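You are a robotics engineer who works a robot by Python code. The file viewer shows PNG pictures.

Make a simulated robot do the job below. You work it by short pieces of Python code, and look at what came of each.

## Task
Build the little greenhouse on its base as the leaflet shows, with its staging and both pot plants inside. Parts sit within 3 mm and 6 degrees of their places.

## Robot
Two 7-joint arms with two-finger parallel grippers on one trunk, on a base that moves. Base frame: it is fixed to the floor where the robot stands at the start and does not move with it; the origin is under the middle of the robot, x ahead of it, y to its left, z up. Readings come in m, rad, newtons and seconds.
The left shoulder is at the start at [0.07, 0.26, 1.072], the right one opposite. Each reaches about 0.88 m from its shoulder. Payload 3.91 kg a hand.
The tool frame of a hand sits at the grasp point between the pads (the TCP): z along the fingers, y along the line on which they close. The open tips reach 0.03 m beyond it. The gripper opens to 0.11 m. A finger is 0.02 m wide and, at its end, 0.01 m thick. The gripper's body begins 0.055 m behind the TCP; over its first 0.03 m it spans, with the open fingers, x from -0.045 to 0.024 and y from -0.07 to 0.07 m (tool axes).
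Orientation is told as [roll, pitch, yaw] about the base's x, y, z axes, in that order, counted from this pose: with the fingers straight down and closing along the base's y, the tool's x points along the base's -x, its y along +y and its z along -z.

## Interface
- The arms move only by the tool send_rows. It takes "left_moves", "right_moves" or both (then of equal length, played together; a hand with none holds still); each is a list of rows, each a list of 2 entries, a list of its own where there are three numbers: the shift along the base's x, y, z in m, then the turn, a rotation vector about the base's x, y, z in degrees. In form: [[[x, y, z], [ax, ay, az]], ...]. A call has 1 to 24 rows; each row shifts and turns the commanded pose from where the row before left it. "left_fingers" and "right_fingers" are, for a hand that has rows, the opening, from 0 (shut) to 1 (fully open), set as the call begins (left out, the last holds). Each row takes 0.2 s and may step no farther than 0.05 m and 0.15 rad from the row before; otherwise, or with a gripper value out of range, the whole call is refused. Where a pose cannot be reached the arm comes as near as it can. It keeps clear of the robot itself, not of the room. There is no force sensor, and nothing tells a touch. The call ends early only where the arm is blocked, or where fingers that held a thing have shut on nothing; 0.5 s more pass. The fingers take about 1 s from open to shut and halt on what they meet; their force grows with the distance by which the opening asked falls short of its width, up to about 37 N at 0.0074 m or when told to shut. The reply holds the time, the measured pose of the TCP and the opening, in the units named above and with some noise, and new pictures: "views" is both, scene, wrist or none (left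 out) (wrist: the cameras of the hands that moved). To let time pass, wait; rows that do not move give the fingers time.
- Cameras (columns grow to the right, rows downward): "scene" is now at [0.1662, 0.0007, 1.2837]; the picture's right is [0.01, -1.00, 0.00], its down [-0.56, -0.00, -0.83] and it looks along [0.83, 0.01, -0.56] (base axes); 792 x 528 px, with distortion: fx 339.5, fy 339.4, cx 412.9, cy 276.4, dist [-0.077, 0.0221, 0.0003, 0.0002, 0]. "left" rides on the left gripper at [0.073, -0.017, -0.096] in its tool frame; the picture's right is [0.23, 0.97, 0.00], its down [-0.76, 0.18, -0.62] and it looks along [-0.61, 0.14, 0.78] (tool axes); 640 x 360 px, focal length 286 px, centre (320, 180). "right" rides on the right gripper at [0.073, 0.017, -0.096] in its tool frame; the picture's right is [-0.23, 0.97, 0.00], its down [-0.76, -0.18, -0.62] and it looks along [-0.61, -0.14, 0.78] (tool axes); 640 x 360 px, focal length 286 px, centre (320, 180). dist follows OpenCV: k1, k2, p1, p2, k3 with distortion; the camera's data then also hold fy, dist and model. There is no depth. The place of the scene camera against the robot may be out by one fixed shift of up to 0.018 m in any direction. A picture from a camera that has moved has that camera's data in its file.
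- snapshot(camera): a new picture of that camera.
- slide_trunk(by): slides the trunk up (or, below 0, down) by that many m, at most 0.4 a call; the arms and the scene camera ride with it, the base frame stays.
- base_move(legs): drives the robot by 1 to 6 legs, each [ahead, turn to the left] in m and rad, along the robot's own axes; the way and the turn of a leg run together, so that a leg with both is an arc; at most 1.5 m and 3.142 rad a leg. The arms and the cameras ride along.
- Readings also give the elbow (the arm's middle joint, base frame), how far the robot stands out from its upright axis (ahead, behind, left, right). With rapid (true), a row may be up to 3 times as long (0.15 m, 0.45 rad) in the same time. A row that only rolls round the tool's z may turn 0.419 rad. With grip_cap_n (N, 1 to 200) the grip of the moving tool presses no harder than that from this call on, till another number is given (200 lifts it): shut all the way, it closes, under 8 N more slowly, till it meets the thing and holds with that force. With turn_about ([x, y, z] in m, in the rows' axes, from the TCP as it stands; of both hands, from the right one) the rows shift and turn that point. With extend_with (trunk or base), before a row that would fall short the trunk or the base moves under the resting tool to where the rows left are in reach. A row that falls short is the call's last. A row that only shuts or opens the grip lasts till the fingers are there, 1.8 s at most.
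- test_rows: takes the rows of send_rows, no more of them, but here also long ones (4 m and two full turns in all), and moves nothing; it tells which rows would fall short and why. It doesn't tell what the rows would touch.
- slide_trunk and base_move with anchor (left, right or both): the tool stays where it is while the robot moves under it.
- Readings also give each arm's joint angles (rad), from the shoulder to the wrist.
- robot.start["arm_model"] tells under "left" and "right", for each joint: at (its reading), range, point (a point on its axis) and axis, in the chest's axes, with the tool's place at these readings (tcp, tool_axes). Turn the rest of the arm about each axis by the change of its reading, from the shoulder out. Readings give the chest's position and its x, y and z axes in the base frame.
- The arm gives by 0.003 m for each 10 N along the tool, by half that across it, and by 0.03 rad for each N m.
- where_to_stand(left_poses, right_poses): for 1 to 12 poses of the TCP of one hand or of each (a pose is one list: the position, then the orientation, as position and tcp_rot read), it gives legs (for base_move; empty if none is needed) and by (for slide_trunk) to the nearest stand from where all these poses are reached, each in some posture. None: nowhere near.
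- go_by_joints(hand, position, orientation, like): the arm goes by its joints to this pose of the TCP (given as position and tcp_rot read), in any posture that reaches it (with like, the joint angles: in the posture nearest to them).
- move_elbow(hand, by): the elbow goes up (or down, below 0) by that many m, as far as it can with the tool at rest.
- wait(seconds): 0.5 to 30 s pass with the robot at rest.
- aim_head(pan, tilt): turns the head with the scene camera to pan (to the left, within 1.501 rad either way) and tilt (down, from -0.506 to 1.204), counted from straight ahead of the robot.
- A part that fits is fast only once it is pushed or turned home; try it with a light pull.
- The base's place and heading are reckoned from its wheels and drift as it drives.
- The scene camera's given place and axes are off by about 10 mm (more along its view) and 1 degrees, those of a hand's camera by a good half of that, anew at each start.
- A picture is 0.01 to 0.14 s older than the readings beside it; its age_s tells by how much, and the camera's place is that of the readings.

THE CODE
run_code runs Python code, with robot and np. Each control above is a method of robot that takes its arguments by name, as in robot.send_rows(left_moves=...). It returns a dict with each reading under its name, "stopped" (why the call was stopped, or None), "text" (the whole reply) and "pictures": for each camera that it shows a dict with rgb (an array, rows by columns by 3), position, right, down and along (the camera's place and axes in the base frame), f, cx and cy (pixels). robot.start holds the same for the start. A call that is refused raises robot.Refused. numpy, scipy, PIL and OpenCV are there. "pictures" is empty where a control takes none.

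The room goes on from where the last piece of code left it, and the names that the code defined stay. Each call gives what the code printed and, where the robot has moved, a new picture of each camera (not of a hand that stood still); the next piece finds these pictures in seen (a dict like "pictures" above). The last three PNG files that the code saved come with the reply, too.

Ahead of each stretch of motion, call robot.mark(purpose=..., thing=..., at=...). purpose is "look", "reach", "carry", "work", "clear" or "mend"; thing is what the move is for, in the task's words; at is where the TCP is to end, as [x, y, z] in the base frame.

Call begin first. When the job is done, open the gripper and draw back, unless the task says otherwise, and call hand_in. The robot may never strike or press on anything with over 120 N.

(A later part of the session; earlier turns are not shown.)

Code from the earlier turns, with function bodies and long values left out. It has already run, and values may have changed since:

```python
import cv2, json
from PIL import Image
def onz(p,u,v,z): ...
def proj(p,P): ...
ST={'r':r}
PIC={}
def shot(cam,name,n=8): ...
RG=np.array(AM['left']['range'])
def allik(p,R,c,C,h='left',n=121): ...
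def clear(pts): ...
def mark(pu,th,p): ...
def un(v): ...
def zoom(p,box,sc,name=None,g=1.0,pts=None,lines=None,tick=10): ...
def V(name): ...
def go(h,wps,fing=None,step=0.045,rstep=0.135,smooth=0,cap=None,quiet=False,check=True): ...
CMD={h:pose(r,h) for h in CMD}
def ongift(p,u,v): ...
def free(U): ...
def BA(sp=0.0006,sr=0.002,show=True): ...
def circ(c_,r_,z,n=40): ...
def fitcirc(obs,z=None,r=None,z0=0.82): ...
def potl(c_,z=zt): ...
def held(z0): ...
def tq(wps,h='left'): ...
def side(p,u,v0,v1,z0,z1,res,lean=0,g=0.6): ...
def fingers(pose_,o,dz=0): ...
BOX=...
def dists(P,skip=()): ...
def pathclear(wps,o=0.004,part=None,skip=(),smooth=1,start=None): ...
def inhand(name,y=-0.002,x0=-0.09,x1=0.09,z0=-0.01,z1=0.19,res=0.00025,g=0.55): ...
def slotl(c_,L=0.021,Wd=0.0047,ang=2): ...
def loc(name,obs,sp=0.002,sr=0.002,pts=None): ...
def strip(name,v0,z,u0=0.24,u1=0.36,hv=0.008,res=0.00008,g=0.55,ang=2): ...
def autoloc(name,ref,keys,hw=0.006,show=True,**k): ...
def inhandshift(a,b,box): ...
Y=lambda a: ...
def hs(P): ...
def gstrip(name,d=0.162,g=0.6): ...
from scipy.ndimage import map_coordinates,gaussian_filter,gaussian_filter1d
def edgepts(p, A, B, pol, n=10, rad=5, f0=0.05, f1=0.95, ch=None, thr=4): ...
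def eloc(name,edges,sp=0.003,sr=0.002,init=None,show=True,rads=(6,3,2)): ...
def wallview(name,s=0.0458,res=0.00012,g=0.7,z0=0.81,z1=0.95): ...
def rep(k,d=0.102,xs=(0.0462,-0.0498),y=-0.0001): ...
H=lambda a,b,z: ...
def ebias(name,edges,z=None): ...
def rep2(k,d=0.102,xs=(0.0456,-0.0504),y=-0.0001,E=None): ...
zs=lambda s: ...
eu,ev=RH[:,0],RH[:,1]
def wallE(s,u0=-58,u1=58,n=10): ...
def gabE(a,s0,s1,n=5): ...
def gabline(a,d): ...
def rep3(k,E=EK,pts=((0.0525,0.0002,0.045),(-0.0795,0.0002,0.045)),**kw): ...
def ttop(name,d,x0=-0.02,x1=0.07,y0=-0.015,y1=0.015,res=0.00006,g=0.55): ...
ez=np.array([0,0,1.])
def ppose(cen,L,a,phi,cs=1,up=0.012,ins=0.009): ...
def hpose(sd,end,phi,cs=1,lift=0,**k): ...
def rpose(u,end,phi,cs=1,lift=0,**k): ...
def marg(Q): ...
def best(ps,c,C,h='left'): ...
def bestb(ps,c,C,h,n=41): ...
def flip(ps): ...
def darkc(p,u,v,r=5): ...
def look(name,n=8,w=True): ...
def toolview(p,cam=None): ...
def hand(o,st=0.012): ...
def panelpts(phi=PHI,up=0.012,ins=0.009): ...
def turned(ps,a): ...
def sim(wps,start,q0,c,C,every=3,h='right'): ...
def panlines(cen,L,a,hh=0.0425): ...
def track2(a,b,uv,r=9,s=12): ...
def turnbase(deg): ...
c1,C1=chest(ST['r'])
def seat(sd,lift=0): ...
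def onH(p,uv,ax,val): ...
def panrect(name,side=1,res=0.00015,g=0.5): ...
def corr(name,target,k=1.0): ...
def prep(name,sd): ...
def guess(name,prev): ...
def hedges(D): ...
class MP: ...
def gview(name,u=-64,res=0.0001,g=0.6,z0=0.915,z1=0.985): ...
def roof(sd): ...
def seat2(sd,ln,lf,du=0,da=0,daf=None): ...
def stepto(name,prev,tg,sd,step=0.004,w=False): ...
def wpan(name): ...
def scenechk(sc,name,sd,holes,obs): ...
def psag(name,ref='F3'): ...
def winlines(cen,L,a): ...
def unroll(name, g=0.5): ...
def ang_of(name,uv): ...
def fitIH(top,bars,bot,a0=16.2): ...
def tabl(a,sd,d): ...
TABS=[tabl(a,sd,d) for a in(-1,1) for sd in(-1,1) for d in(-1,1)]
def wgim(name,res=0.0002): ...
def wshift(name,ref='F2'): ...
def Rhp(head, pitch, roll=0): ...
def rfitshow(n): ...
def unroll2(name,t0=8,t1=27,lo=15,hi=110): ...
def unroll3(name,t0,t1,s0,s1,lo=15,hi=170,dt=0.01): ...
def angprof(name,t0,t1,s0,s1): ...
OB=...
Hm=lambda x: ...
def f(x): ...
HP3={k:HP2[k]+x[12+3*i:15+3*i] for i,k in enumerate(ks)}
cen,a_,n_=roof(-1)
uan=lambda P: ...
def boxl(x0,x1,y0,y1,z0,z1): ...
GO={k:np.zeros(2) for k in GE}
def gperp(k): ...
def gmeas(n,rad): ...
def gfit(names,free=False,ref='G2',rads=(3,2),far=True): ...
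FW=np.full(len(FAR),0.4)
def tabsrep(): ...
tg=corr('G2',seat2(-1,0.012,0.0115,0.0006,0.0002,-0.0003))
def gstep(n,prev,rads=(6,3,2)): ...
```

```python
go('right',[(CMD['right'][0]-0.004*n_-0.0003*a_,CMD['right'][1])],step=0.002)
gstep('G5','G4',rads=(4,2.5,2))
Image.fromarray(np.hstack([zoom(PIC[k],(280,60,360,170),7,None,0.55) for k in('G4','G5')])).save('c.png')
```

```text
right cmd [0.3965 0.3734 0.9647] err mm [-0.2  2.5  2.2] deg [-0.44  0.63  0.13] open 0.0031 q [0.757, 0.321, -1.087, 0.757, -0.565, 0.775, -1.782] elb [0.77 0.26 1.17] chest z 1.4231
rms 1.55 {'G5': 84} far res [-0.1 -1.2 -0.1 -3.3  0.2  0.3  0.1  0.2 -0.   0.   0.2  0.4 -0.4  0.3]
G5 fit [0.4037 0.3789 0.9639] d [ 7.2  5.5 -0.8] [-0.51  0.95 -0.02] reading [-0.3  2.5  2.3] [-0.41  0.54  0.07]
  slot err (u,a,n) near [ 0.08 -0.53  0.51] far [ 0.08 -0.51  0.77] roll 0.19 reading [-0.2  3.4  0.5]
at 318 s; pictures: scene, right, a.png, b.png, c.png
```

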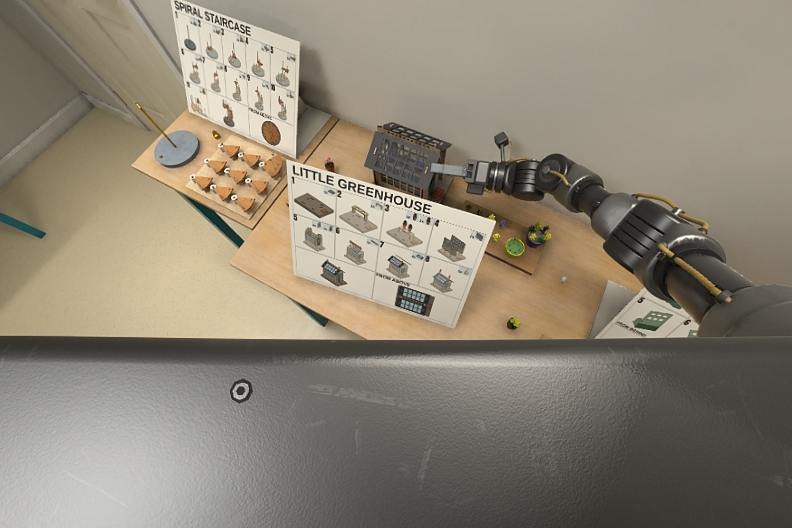

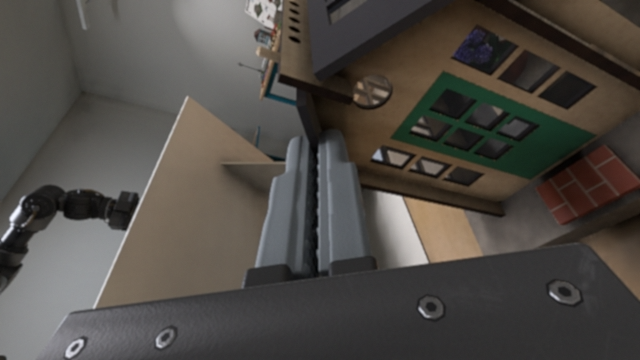

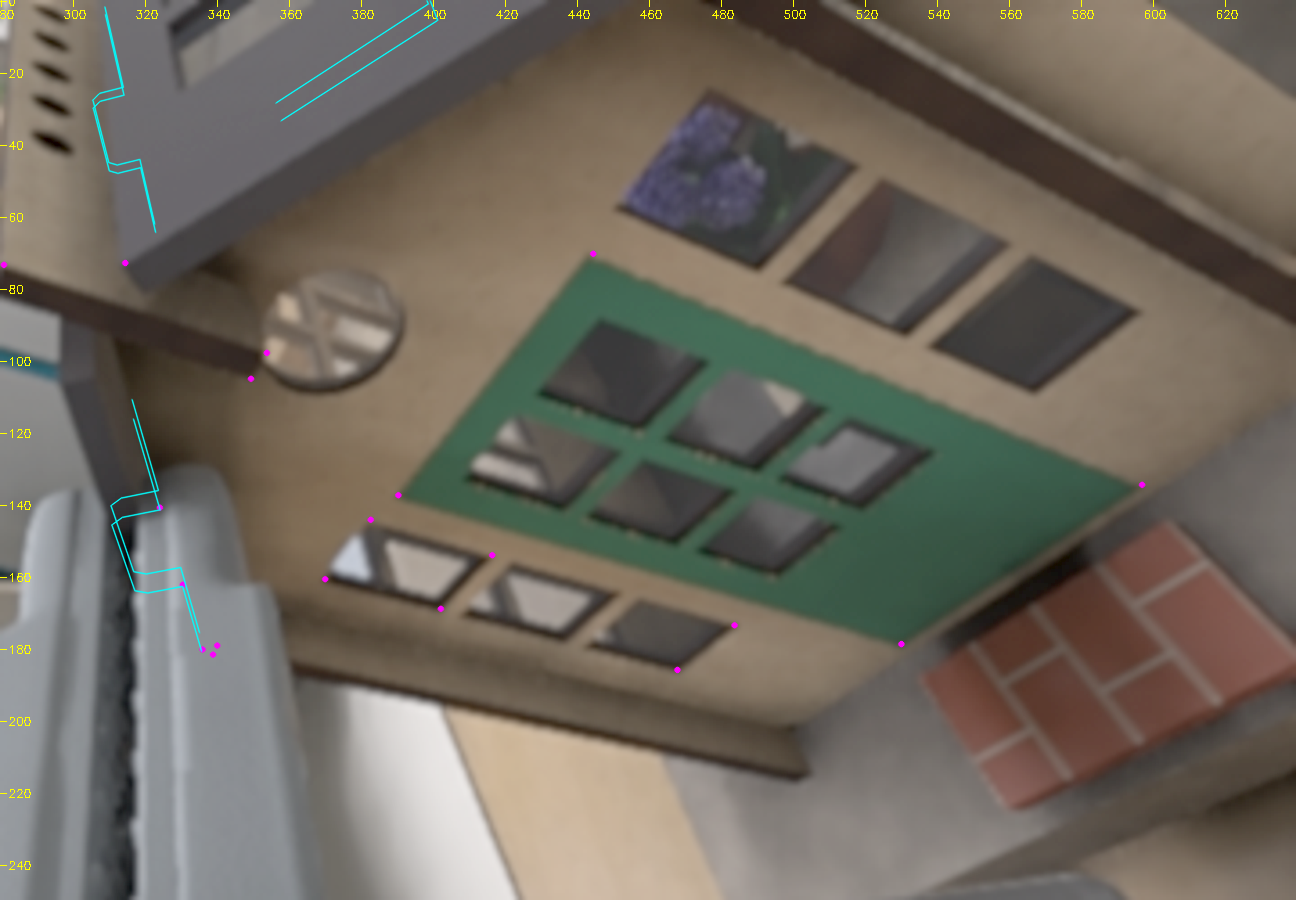

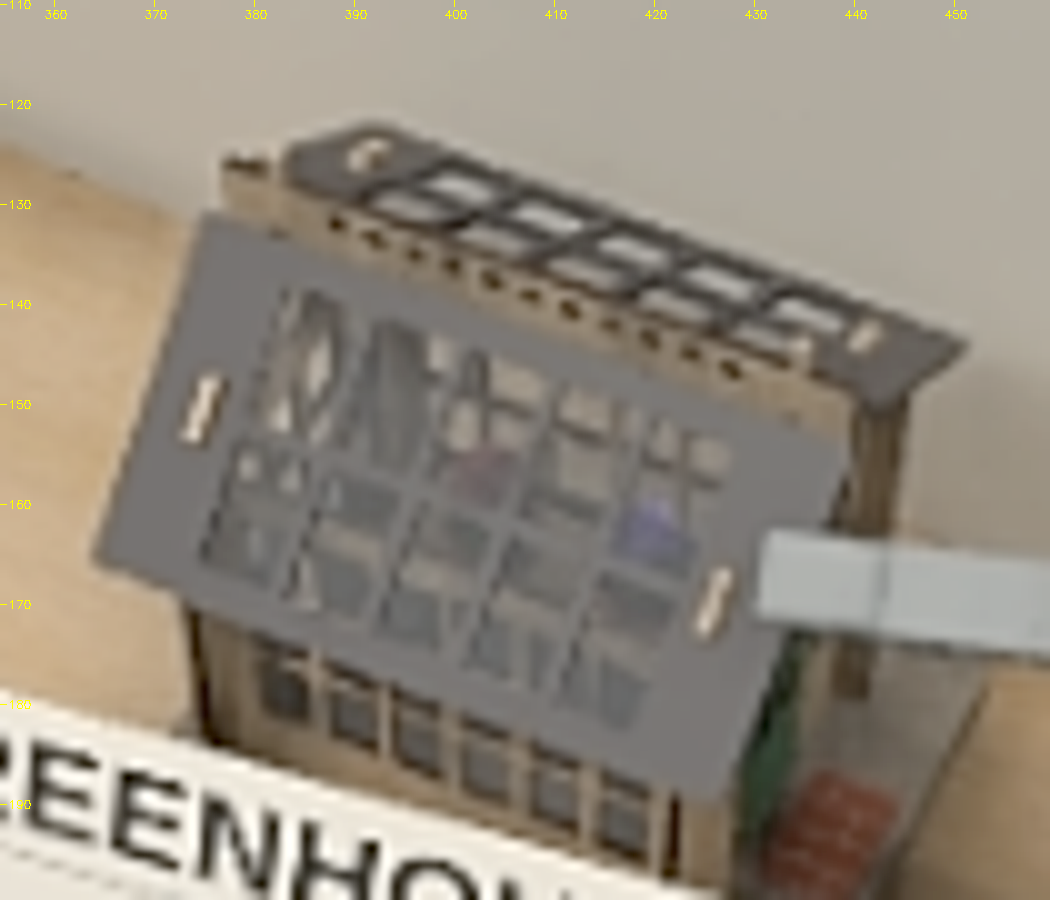

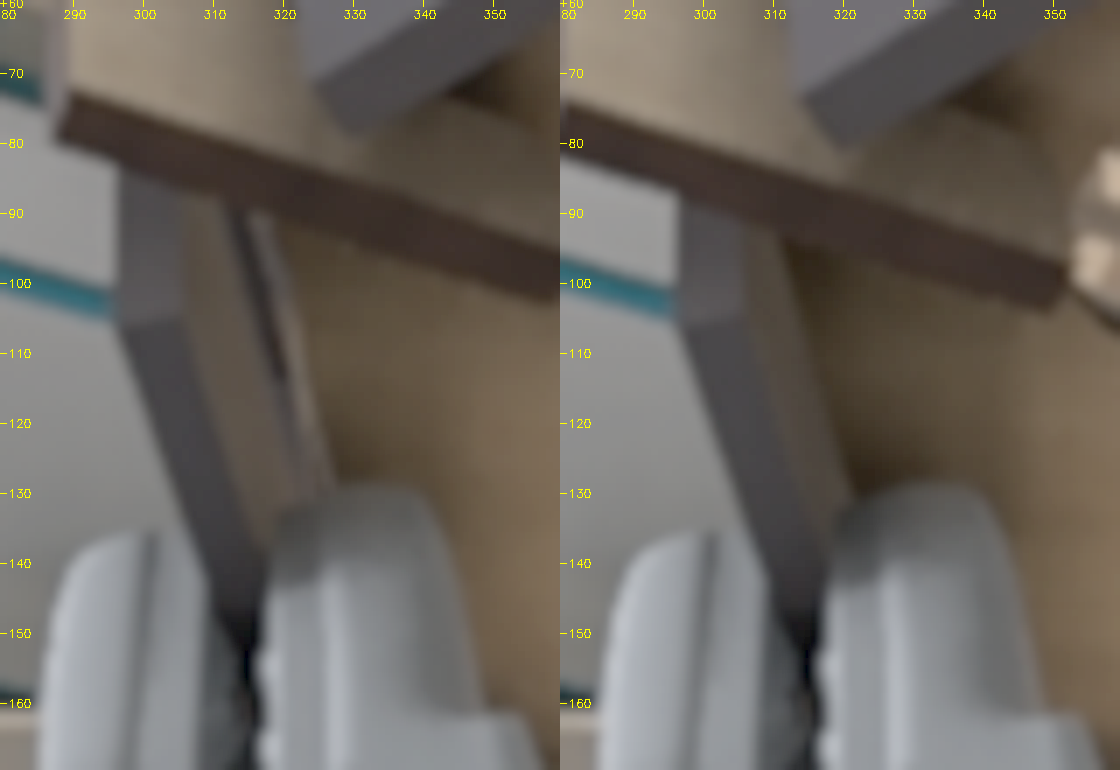

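```python
guess('N5','N3')
A=[zoom(PIC['N1'],(250,0,282,36),12,None,0.8),zoom(PIC['N2'],(238,0,270,36),12,None,0.8),zoom(PIC['N5'],(247,17,279,53),12,None,0.8)]
B=[zoom(PIC['N1'],(483,0,515,40),12,None,0.8),zoom(PIC['N2'],(503,0,535,40),12,None,0.8),zoom(PIC['N5'],(500,22,532,62),12,None,0.8)]
Image.fromarray(np.vstack([np.hstack(A),np.hstack(B)])).save('a.png')
for k,p in PIC.items():
    if 'cmd' in p and 'rgb' in p:
        try:
            v=V(k)
        except Exception: continue
        for j,F in enumerate(([0.772,0.345,0.815],[1.027,0.178,0.815])):
            d=(np.array(F)-v['position']);uv=proj(v,F)[0]
            if d@v['along']>0 and 5<uv[0]<635 and 5<uv[1]<270 and np.linalg.norm(d)<0.33: print(k,j,uv.round(0),np.linalg.norm(d).round(3),(d@v['along']).round(3),end=' | ')
```

```text
N2 1 [513.  11.] 0.329 0.245 |
at 318 s; pictures: a.png
```

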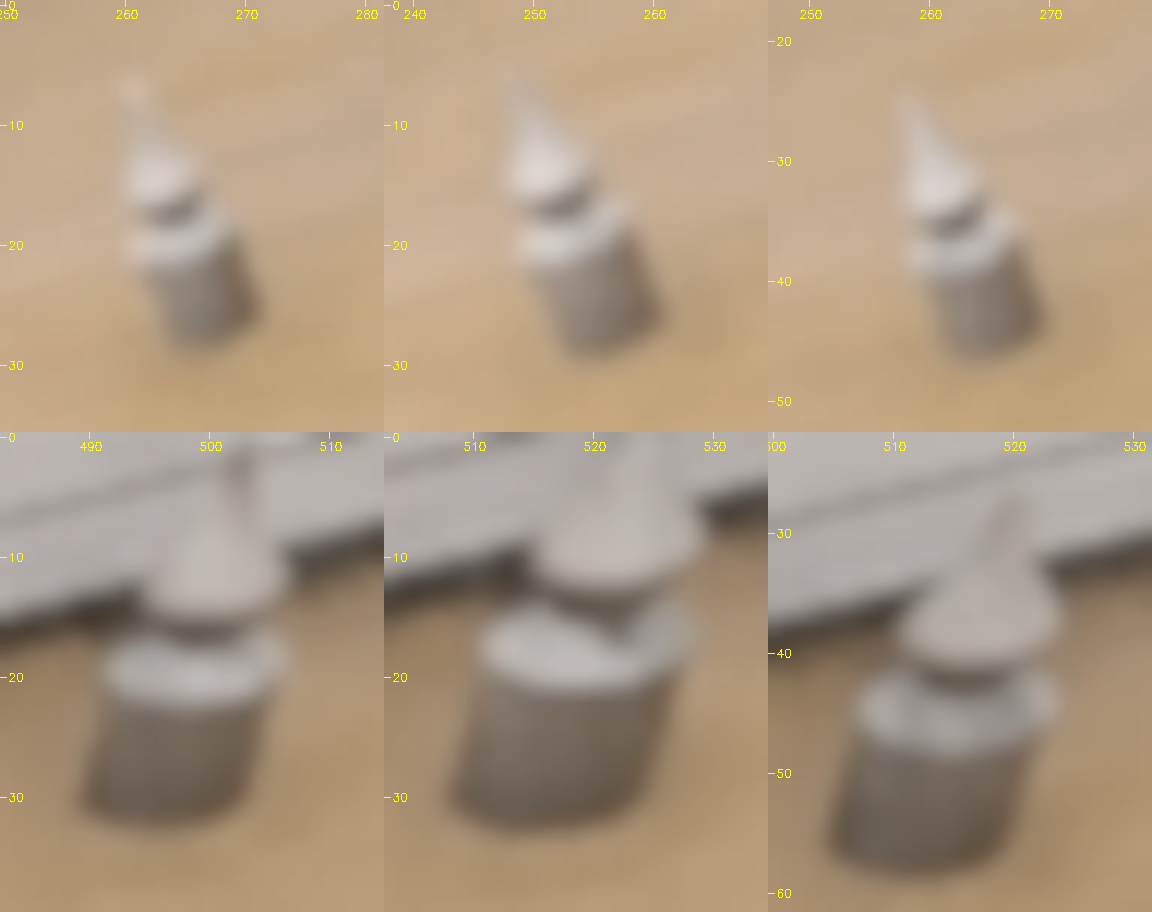

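```python
for n,a,b in(('N1',(267,26.3),(496,29.6)),('N2',(256,26.8),(516,29.5)),('N5',(265,44),(512.5,55.3))):
    print(n,onz(V(n),*a,0.801),onz(V(n),*b,0.801))
F1p=onz(V('N2'),256,26.8,0.801);F2p=onz(V('N2'),516,29.5,0.801)
FPROF=[(0,5.5),(11,5.5),(12,6),(16,3),(19,5),(24,1.7),(30,0.8)]
def ring(c,r,ax=ez,n=33):
    e1=un(np.cross(ax,[0.3,0.9,0.1]));e2=np.cross(ax,e1);t=np.linspace(0,2*np.pi,n);return c+r*(np.cos(t)[:,None]*e1+np.sin(t)[:,None]*e2)
def finl(b,ax=ez): return [ring(np.array(b)+h/1000*ax,r/1000,ax) for h,r in FPROF]
Image.fromarray(np.hstack([zoom(V('N5'),(247,17,279,57),16,None,0.8,lines=[finl(onz(V('N5'),265,44,0.801))]),zoom(V('N5'),(500,22,532,62),16,None,0.8,lines=[finl(onz(V('N5'),512.5,55.3,0.801))])])).save('a.png')
print('gift leaflet foot',onz(V('N5'),351,74,0.801),onz(V('N5'),600,19,0.801),'rack corner',onz(V('N5'),585,211,0.804),onz(V('N5'),484,66,0.8175))
zoom(PIC['N5'],(440,0,640,120),6,'b.png',0.8)
```

```text
N1 [0.7732 0.3255 0.801 ] [1.0305 0.1726 0.801 ]
N2 [0.7744 0.324  0.801 ] [1.0308 0.1728 0.801 ]
N5 [0.7742 0.3273 0.801 ] [1.0328 0.1734 0.801 ]
gift leaflet foot [0.8816 0.2048 0.801 ] [1.1233 0.1993 0.801 ] rack corner [0.9966 0.0041 0.804 ] [0.9922 0.1441 0.8175]
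at 318 s; pictures: a.png, b.png
```

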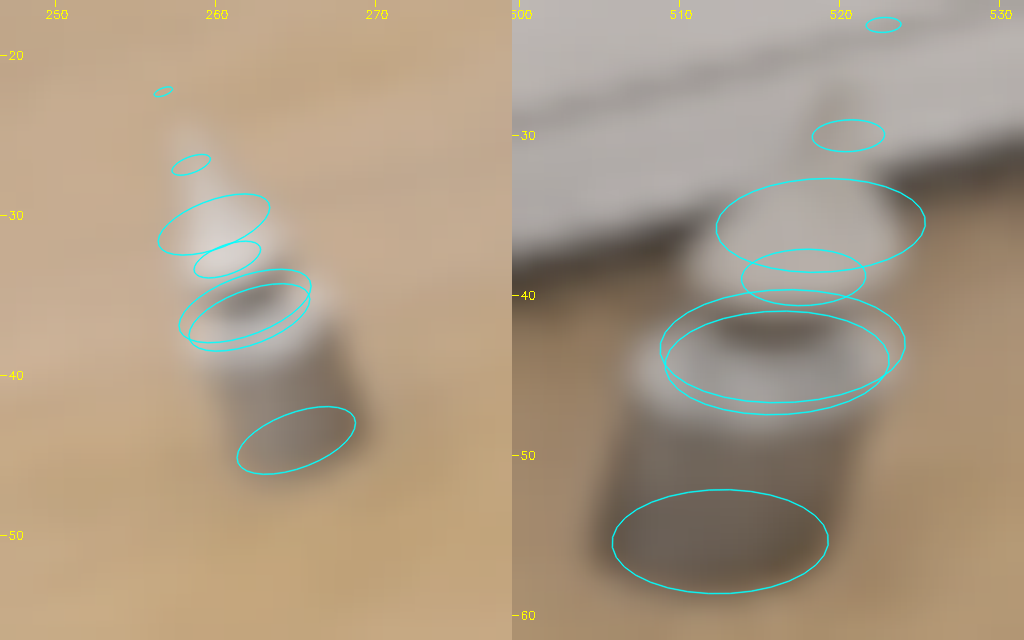

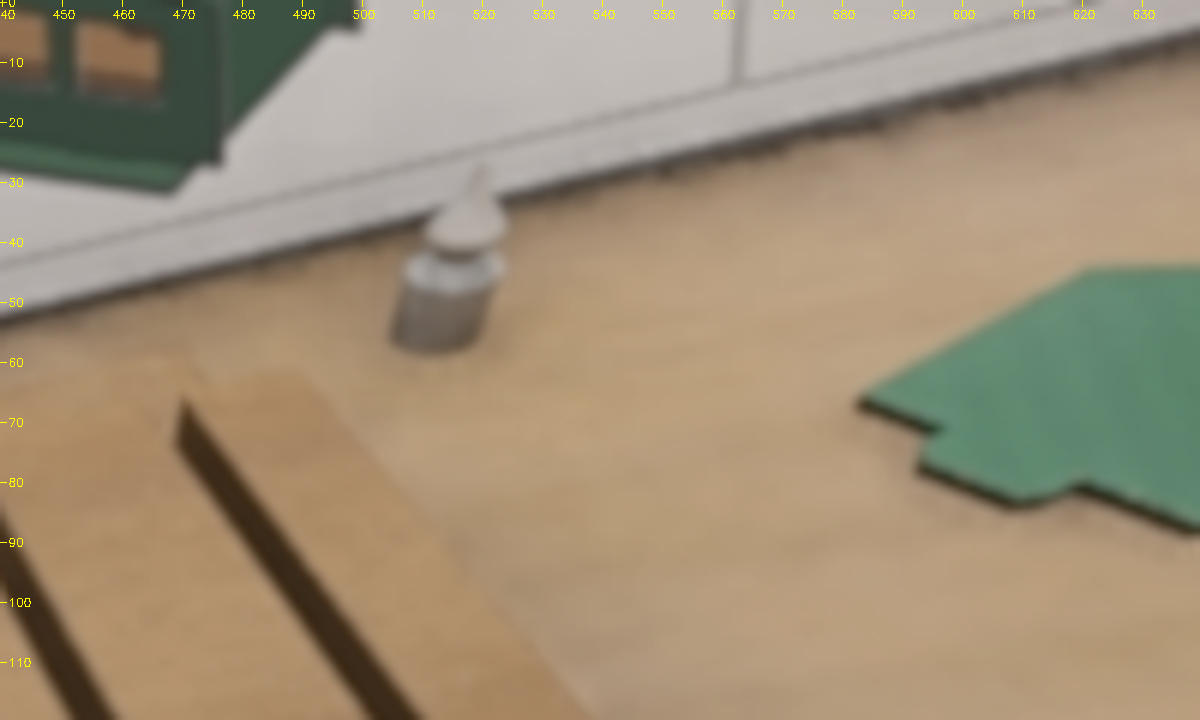

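```python
F1p=np.array([0.774,0.328,0.801]);F2p=np.array([1.031,0.173,0.801])
BOX['fin1']=(0.766,0.782,0.318,0.340,0.8,0.83);BOX['fin2']=(1.024,1.038,0.166,0.18,0.8,0.83)
BOX['roofA']=(0.213,0.384,0.37,0.436,0.9,0.982);BOX['roofB']=(0.213,0.384,0.322,0.484,0.9,0.958)
TH=50
def fpose(base,head,th=TH,h=0.0015,fw=0.002):
    # lowest fingertip corner h over the finial's foot, fw behind its axis
    R=Rhp(head,th);d=un(R[:,2]*[1,1,0]);return np.array(base)+h*ez-fw*d-R@[-0.01,0,0.03],R
for nm,b,hd in [('F1',F1p,h) for h in(80,90,105,120)]+[('F2',F2p,h) for h in(60,75,90,105)]+[('far',H(-66,0,0.9905),h) for h in(135,150,165,180)]+[('near',H(66,0,0.9905),h) for h in(120,135,150,180)]:
    t_,R_=fpose(b,hd);Q,P=allik(t_,R_,c1,C1,'right')
    if not len(Q): print(nm,hd,'none');continue
    m=np.minimum(Q-RG[:,0],RG[:,1]-Q).min(1);cl=clear(P);i=np.argmax(np.minimum(m,cl*10));print(nm,hd,t_,len(Q),Q[i].round(2),m[i].round(2),cl[i].round(3),'min clr',cl.min().round(3))
```

```text
F1 80 [0.7716 0.3146 0.8319] 88 [ 0.39  0.81 -1.64  1.7   0.71 -1.25 -1.57] 0.76 0.116 min clr 0.069
F1 90 [0.774  0.3144 0.8319] 45 [-0.06  0.72 -0.97  1.72  0.68 -0.97 -2.14] 0.78 0.147 min clr 0.065
F1 105 [0.7775 0.3148 0.8319] 47 [ 0.36  0.93 -1.64  1.73  0.61 -0.87 -1.78] 0.79 0.116 min clr 0.06
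F1 120 [0.7808 0.3162 0.8319] 147 [ 0.39  1.   -1.69  1.7   0.51 -0.64 -1.86] 0.81 0.103 min clr 0.046
F2 60 [1.0242 0.1612 0.8319] 101 [-0.69  0.85 -0.72  1.77  0.98 -0.84 -1.8 ] 0.47 0.247 min clr 0.135
F2 75 [1.0275 0.1598 0.8319] 122 [-0.65  0.96 -0.91  1.72  0.98 -0.67 -1.79] 0.49 0.26 min clr 0.179
F2 90 [1.031  0.1594 0.8319] 154 [-0.64  1.04 -1.01  1.66  0.95 -0.47 -1.82] 0.51 0.265 min clr 0.122
F2 105 [1.0345 0.1598 0.8319] 174 [-0.6   1.1  -1.12  1.58  0.93 -0.27 -1.87] 0.54 0.26 min clr 0.136
far 135 [0.2415 0.391  1.0214] 45 [ 1.05 -0.05 -1.28  0.93 -0.59 -0.8  -1.6 ] 0.35 0.081 min clr 0.032
far 150 [0.2437 0.3938 1.0214] 39 [ 1.16  0.01 -1.5   0.94 -0.61 -0.48 -1.57] 0.41 0.099 min clr 0.031
far 165 [0.245  0.3971 1.0214] 45 [ 1.2   0.03 -1.56  0.86 -0.61 -0.2  -1.77] 0.43 0.123 min clr 0.038
far 180 [0.2455 0.4006 1.0214] 61 [ 1.29 -0.02 -1.81  0.7  -0.54  0.2  -1.83] 0.38 0.129 min clr 0.057
near 120 [0.3706 0.3935 1.0214] 80 [ 0.93  0.23 -1.19  1.42 -0.83 -1.15 -1.2 ] 0.63 0.062 min clr 0.007
near 135 [0.3734 0.3956 1.0214] 63 [ 1.05  0.33 -1.4   1.48 -0.73 -0.87 -1.29] 0.73 0.072 min clr 0.005
near 150 [0.3756 0.3984 1.0214] 59 [ 1.12  0.4  -1.5   1.47 -0.64 -0.6  -1.49] 0.8 0.088 min clr 0.003
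near 180 [0.3774 0.4053 1.0214] 76 [ 1.2   0.41 -1.59  1.28 -0.64 -0.06 -1.94] 0.81 0.121 min clr 0.017
at 318 s; pictures: none, as the robot has not moved
```

```python
p0,R0_=CMD['right'];g1,Rg1=fpose(F1p,90);hov1=g1-0.055*Rg1[:,2]-[0.005,0.004,0]
wb=(p0+0.04*eu-0.004*a_,R0_)
wC=[((0.53,0.375,1.005),Rhp(172,20,38)),((0.65,0.34,0.985),Rhp(130,38,12)),((0.745,0.295,0.92),Rhp(98,48,0)),(hov1,Rg1)]
qe=sim([wb]+wC,CMD['right'],ST['r']['right_joint angles'],c1,C1,every=3)
print(tq([wb]+wC+[(g1,Rg1)],'right'));pathclear(wC,0.026,start=wb)
```

```text
worst 0.0 15
[ 0.68  0.43 -1.02  0.93 -0.59  0.7  -1.79] elb [0.82 0.26 1.16] wr [0.62 0.41 1.  ] clr [0.085]
[ 0.41  0.71 -0.81  1.56 -0.4   0.15 -1.78] elb [0.95 0.22 1.15] wr [0.7  0.36 1.06] clr [0.043]
[ 0.21  0.85 -0.77  1.89 -0.21 -0.35 -1.83] elb [1.01 0.18 1.17] wr [0.73 0.29 1.09] clr [0.068]
[ 0.    0.84 -0.76  2.08  0.16 -0.8  -2.14] elb [1.04 0.14 1.15] wr [0.75 0.22 1.1 ] clr [0.118]
[-0.19  0.69 -0.75  2.07  0.74 -1.01 -2.59] elb [1.03 0.06 1.12] wr [0.76 0.18 1.07] clr [0.145]
[-0.24  0.6  -0.78  1.93  0.96 -0.99 -2.61] elb [1.01 0.03 1.1 ] wr [0.77 0.15 1.02] clr [0.15]
ok
  clear wall 24.9 at [0.446 0.372 0.966]
  clear ypot 25.9 at [0.769 0.275 0.874]
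  clear vase 29.2 at [0.473 0.373 0.979]
  clear stems 29.7 at [0.446 0.372 0.966]
at 318 s; pictures: scene
```

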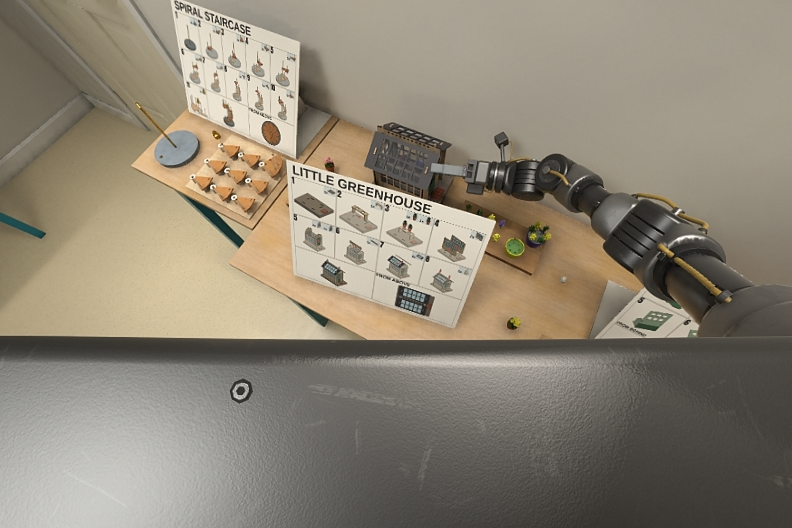

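```python
mark('clear','second roof panel',wb[0])
go('right',[CMD['right']],fing=0.014)
go('right',[wb],step=0.014)
look('G6',12,w=False);sc=shot('scene','scG6',12);guess('G6','G5')
zoom(V('G6'),(240,0,640,250),3.2,'a.png',0.6,tick=20)
zoom(sc,(355,110,460,200),10,'b.png',0.7)
```

```text
right cmd [0.3965 0.3734 0.9647] err mm [1.3 4.9 1.3] deg [-0.41  0.54  0.07] open 0.0138 q [0.757, 0.323, -1.087, 0.759, -0.565, 0.775, -1.782] elb [0.77 0.27 1.16] chest z 1.423
right cmd [0.4366 0.3715 0.9624] err mm [-0.2  4.7  1.8] deg [-0.29  0.53  0.04] open 0.0138 q [0.705, 0.415, -1.059, 0.869, -0.576, 0.766, -1.784] elb [0.81 0.26 1.16] chest z 1.4231
at 320 s; pictures: scene, right, a.png, b.png
```

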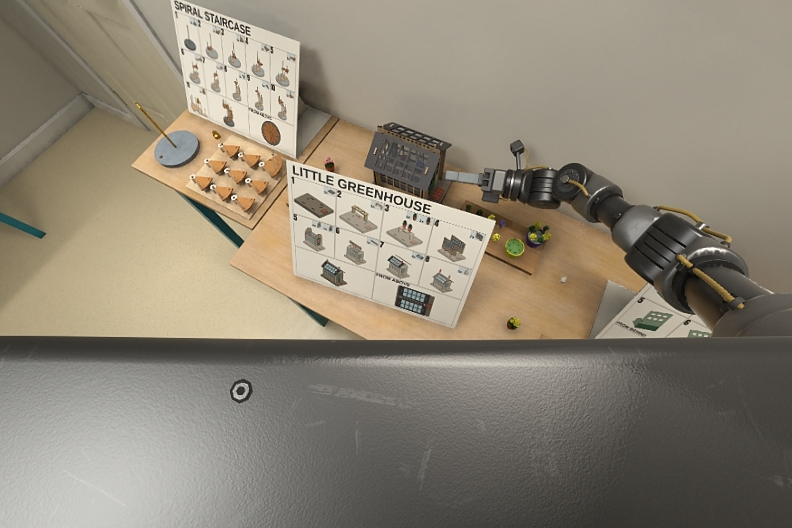

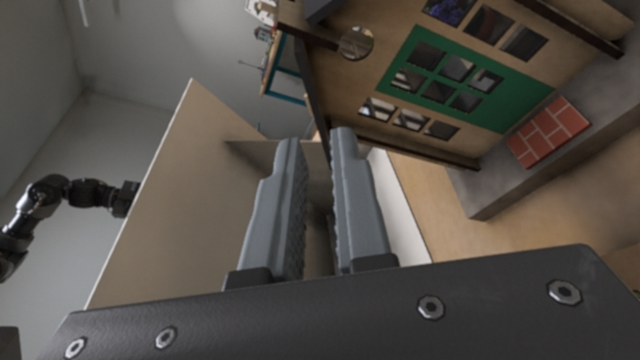

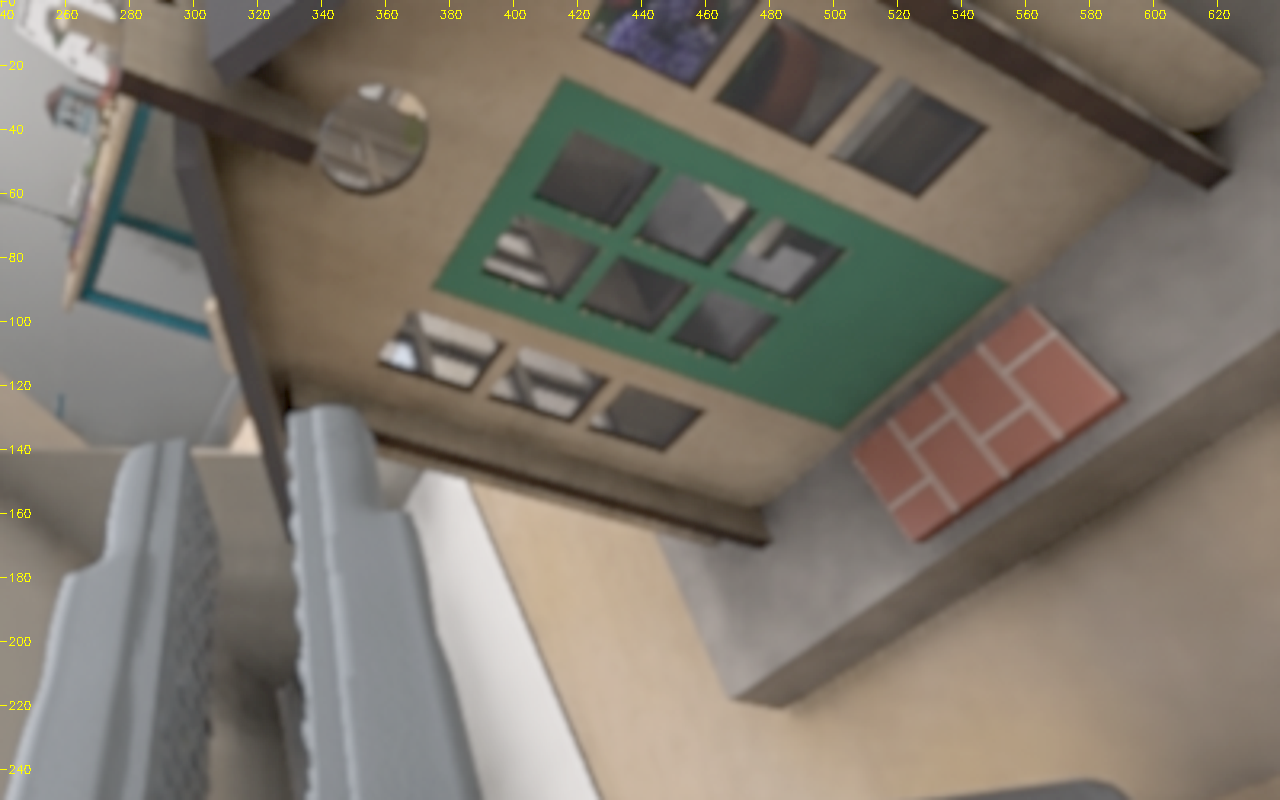

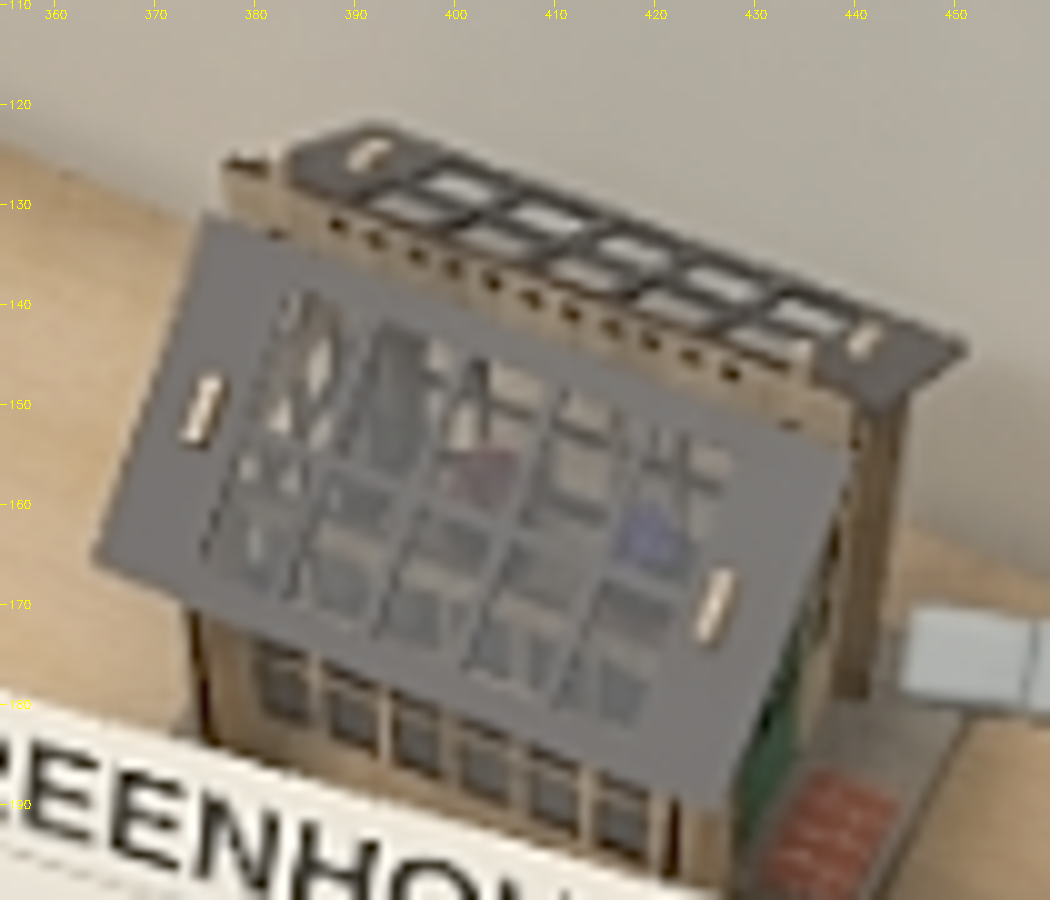

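```python
wC=[((0.53,0.37,1.005),Rhp(172,20,38)),((0.655,0.325,0.985),Rhp(130,38,12)),((0.745,0.29,0.925),Rhp(98,48,0)),(hov1,Rg1)]
pathclear(wC,0.026)
mark('reach','first finial',g1)
go('right',wC,fing=0.026,smooth=1)
p=look('P1',16);sc=shot('scene','scP1',8)
zoom(V('P1'),(240,40,400,200),6,'a.png',0.8,lines=[finl(F1p)])
```

```text
clear wall 25.4 at [0.446 0.371 0.967]
  clear ypot 25.9 at [0.769 0.275 0.874]
  clear vase 29.1 at [0.473 0.371 0.979]
  clear stems 29.8 at [0.446 0.371 0.967]
right cmd [0.769 0.275 0.874] err mm [-0.8  1.4 -0.6] deg [-0.18  0.35  0.12] open 0.0258 q [-0.26, 0.59, -0.735, 1.929, 0.904, -0.979, -2.599] elb [1.01 0.03 1.1 ] chest z 1.4227
at 324 s; pictures: scene, right, a.png
```

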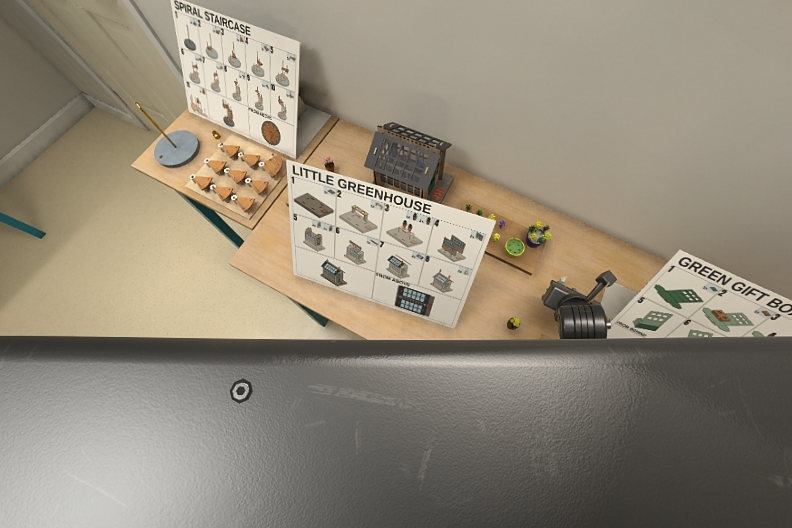

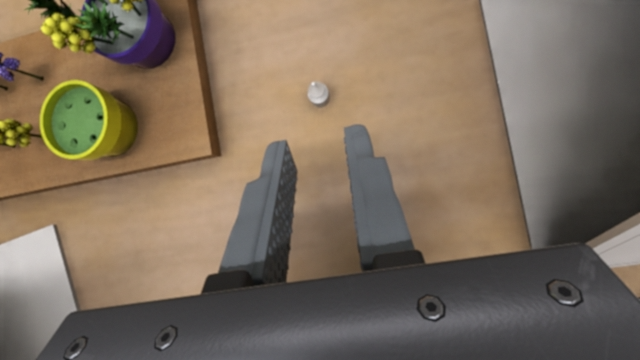

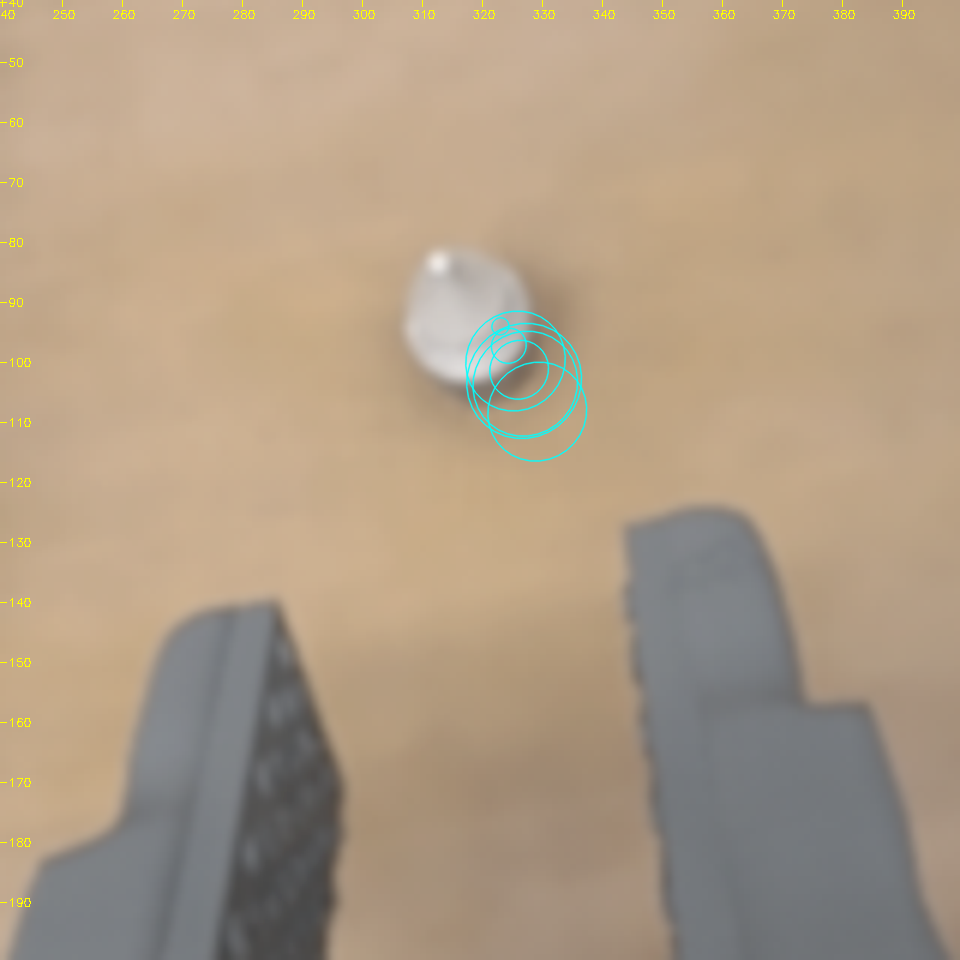

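```python
FPROF[:]=[(0,6),(11,6.5),(17,5),(27,0.9)]
a1=onz(V('P1'),317.5,93.3,0.812);a2=onz(V('P1'),312.6,83.2,0.828);print(a1,a2)
print('leaflet foot corner',onz(V('P1'),53.5,224,0.803),onz(V('N1'),127.5,77.3,0.803),onz(V('N2'),101.5,84,0.803),'gift',onz(V('P1'),528,240,0.801),onz(V('P1'),482,5,0.801))
F1c=np.r_[a1[:2],0.801];g1,Rg1=fpose(F1c,90)
go('right',[(g1+[0,-0.012,0.02],Rg1),(g1+[0,0,0.006],Rg1)],step=0.014)
p=look('P2',16)
zoom(V('P2'),(260,100,390,230),8,'a.png',0.8,lines=[finl(F1c)])
```

```text
[0.7693 0.3356 0.812 ] [0.769  0.3364 0.828 ]
leaflet foot corner [0.5531 0.2858 0.803 ] [0.5613 0.2729 0.803 ] [0.5648 0.2704 0.803 ] gift [0.8769 0.2243 0.801 ] [0.8784 0.3706 0.801 ]
right cmd [0.7693 0.322  0.8379] err mm [-0.1  3.8 -0.2] deg [-0.01  0.31  0.14] open 0.0258 q [-0.18, 0.593, -0.656, 1.731, 0.581, -0.922, -2.334] elb [1.01 0.05 1.1 ] chest z 1.4227
at 326 s; pictures: scene, right, a.png
```

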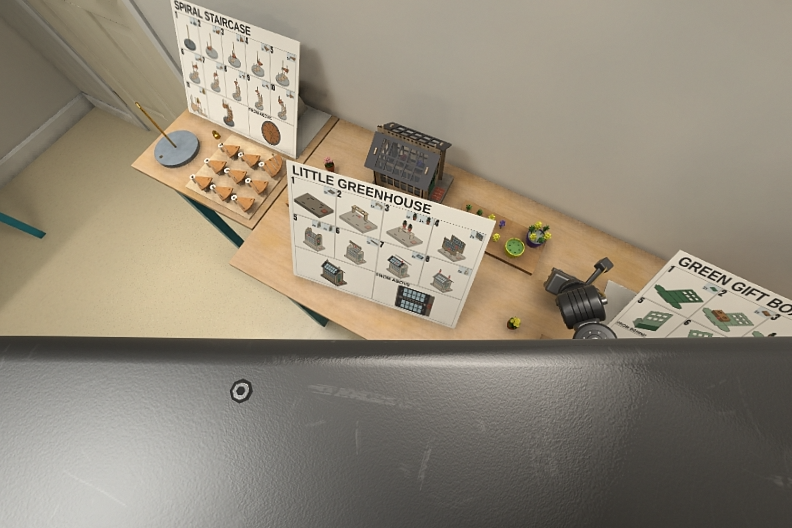

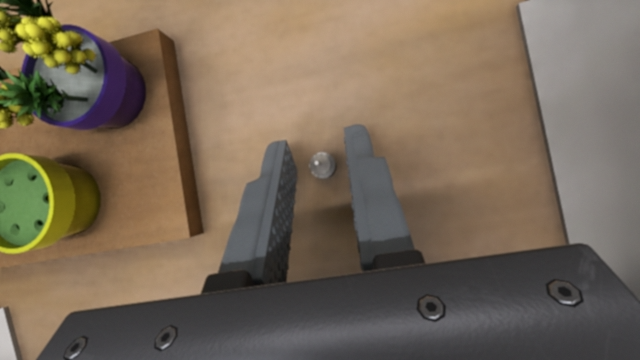

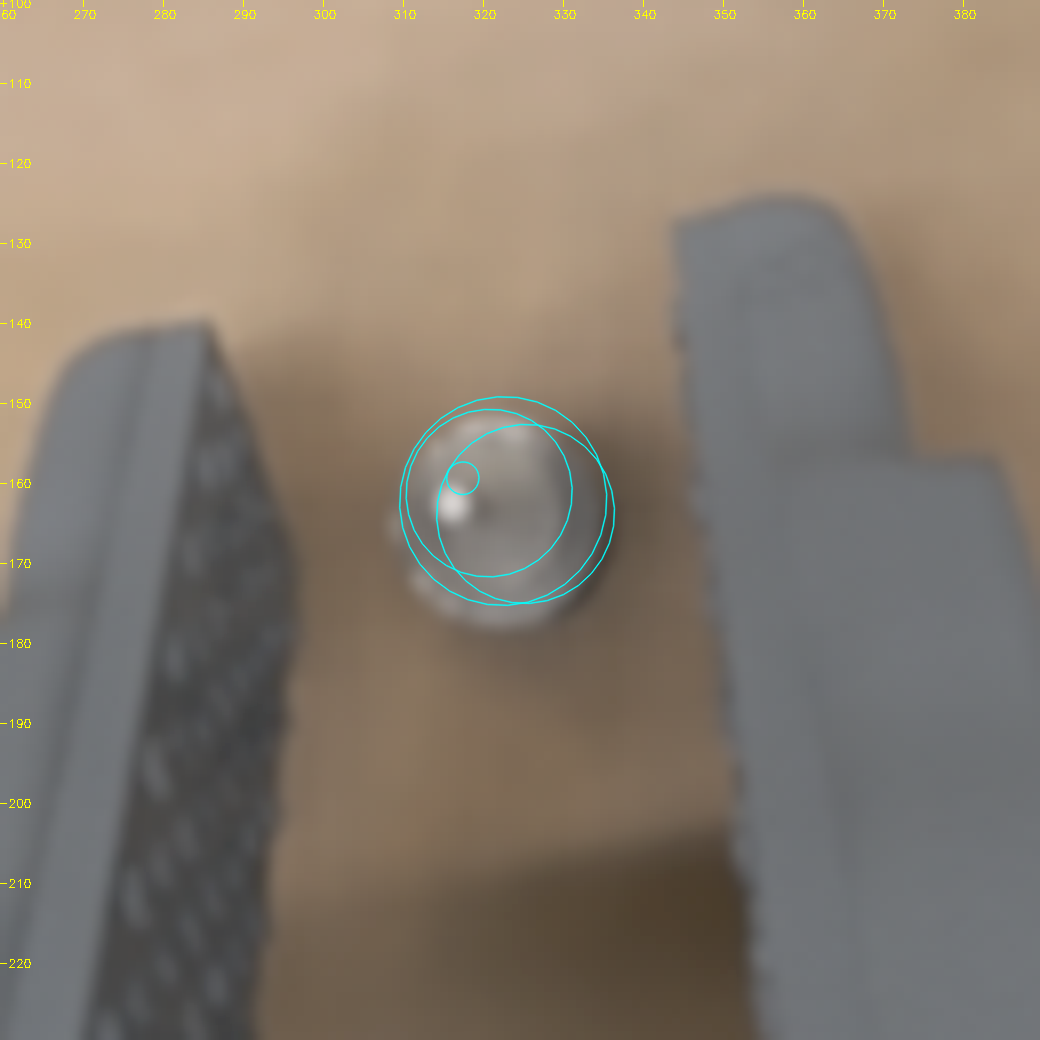

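```python
a1=onz(V('P2'),321.5,164.8,0.812);a2=onz(V('P2'),316,162.5,0.828);print(a1,a2,F1c)
def tabim(n,z,u0=0.70,u1=0.90,v0=0.27,v1=0.40,s=0.0004):
    U,W=np.meshgrid(np.arange(u0,u1,s),np.arange(v1,v0,-s));uv=proj(V(n),np.c_[U.ravel(),W.ravel(),np.full(U.size,z)]).reshape(*U.shape,2).astype('f4')
    return cv2.remap(np.ascontiguousarray(PIC[n]['rgb']),uv[...,0],uv[...,1],cv2.INTER_CUBIC)
A,B=tabim('P1',0.801),tabim('P2',0.801);Image.fromarray(np.vstack([A,B])).resize((1000,1300)).save('a.png')
for im in(A,B):
    g=im[80:130].astype(float).mean((0,2));d=gaussian_filter1d(np.interp(np.arange(0,len(g),0.1),np.arange(len(g)),g),12,order=1)
    i=d[:700].argmax();j=4000+d[4000:].argmin();print(700+i*0.04,700+j*0.04,(j-i)*0.04)
print(V('P1')['position'],V('P2')['position'])
```

```text
[0.7686 0.3344 0.812 ] [0.7684 0.3343 0.828 ] [0.7693 0.3356 0.801 ]
700.92 876.48 175.56
701.04 875.36 174.32
[0.7862 0.2741 0.9889] [0.7864 0.3211 0.9527]
at 326 s; pictures: a.png
```

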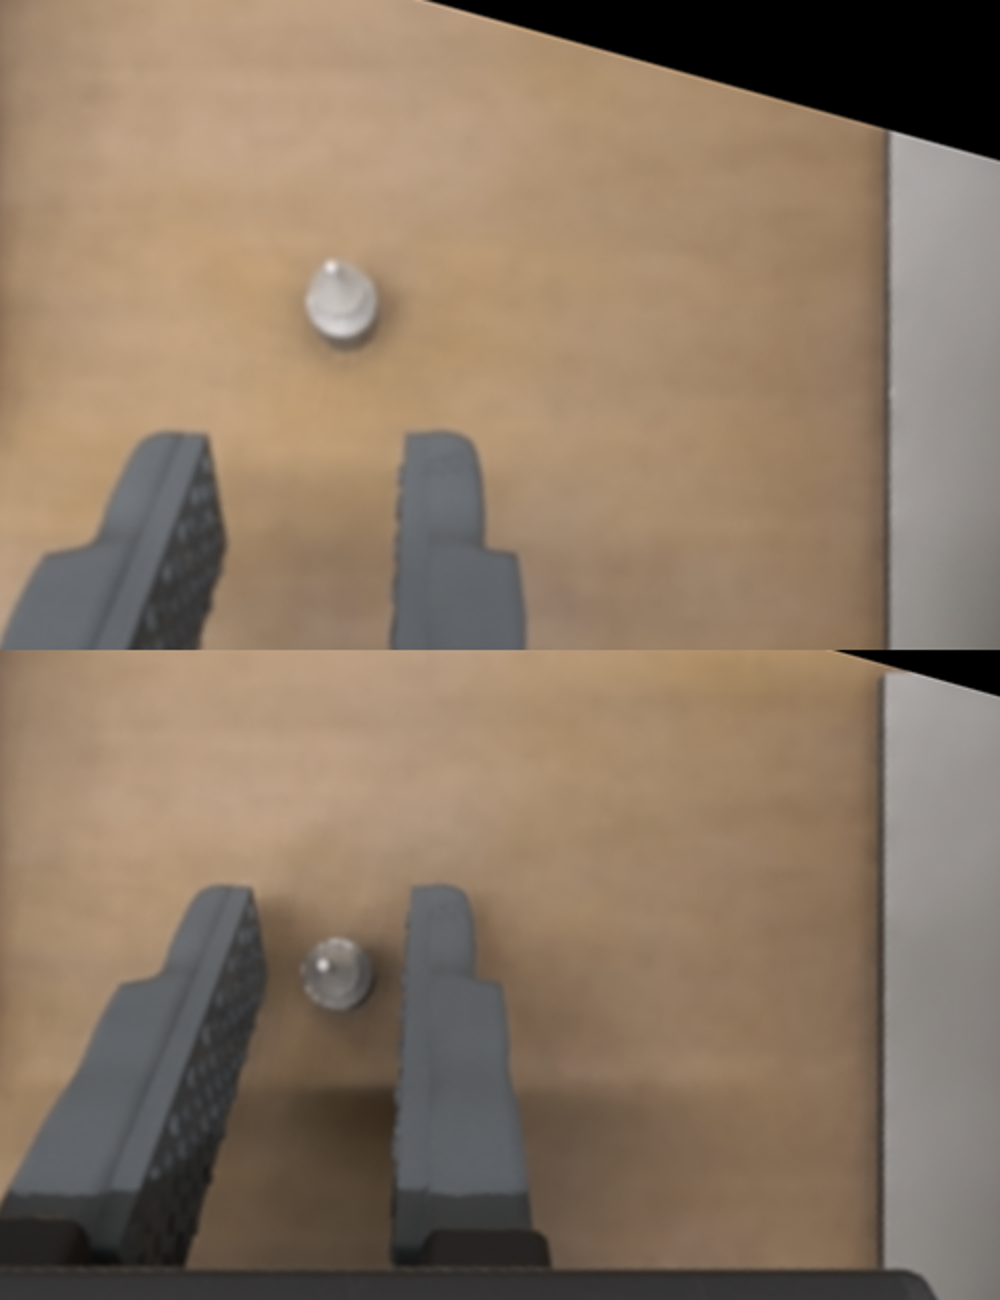

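```python
go('right',[(CMD['right'][0]+[-0.0008,0,-0.005],Rg1)],step=0.003)
p=look('P3',16)
c3=track2('P2','P3',(321.5,164.8),12,6);print(c3,onz(V('P3'),*c3,0.812),CMD['right'][0]+Rg1@[-0.01,0,0.03])
zoom(V('P3'),(260,100,390,230),8,'a.png',0.8)
```

```text
right cmd [0.7685 0.322  0.8329] err mm [0.6 3.9 2. ] deg [-0.01  0.4   0.22] open 0.0258 q [-0.178, 0.588, -0.658, 1.716, 0.574, -0.909, -2.327] elb [1.   0.05 1.1 ] chest z 1.4227
[321.     162.9667] [0.7684 0.3348 0.812 ] [0.7685 0.3336 0.8035]
at 327 s; pictures: scene, right, a.png
```

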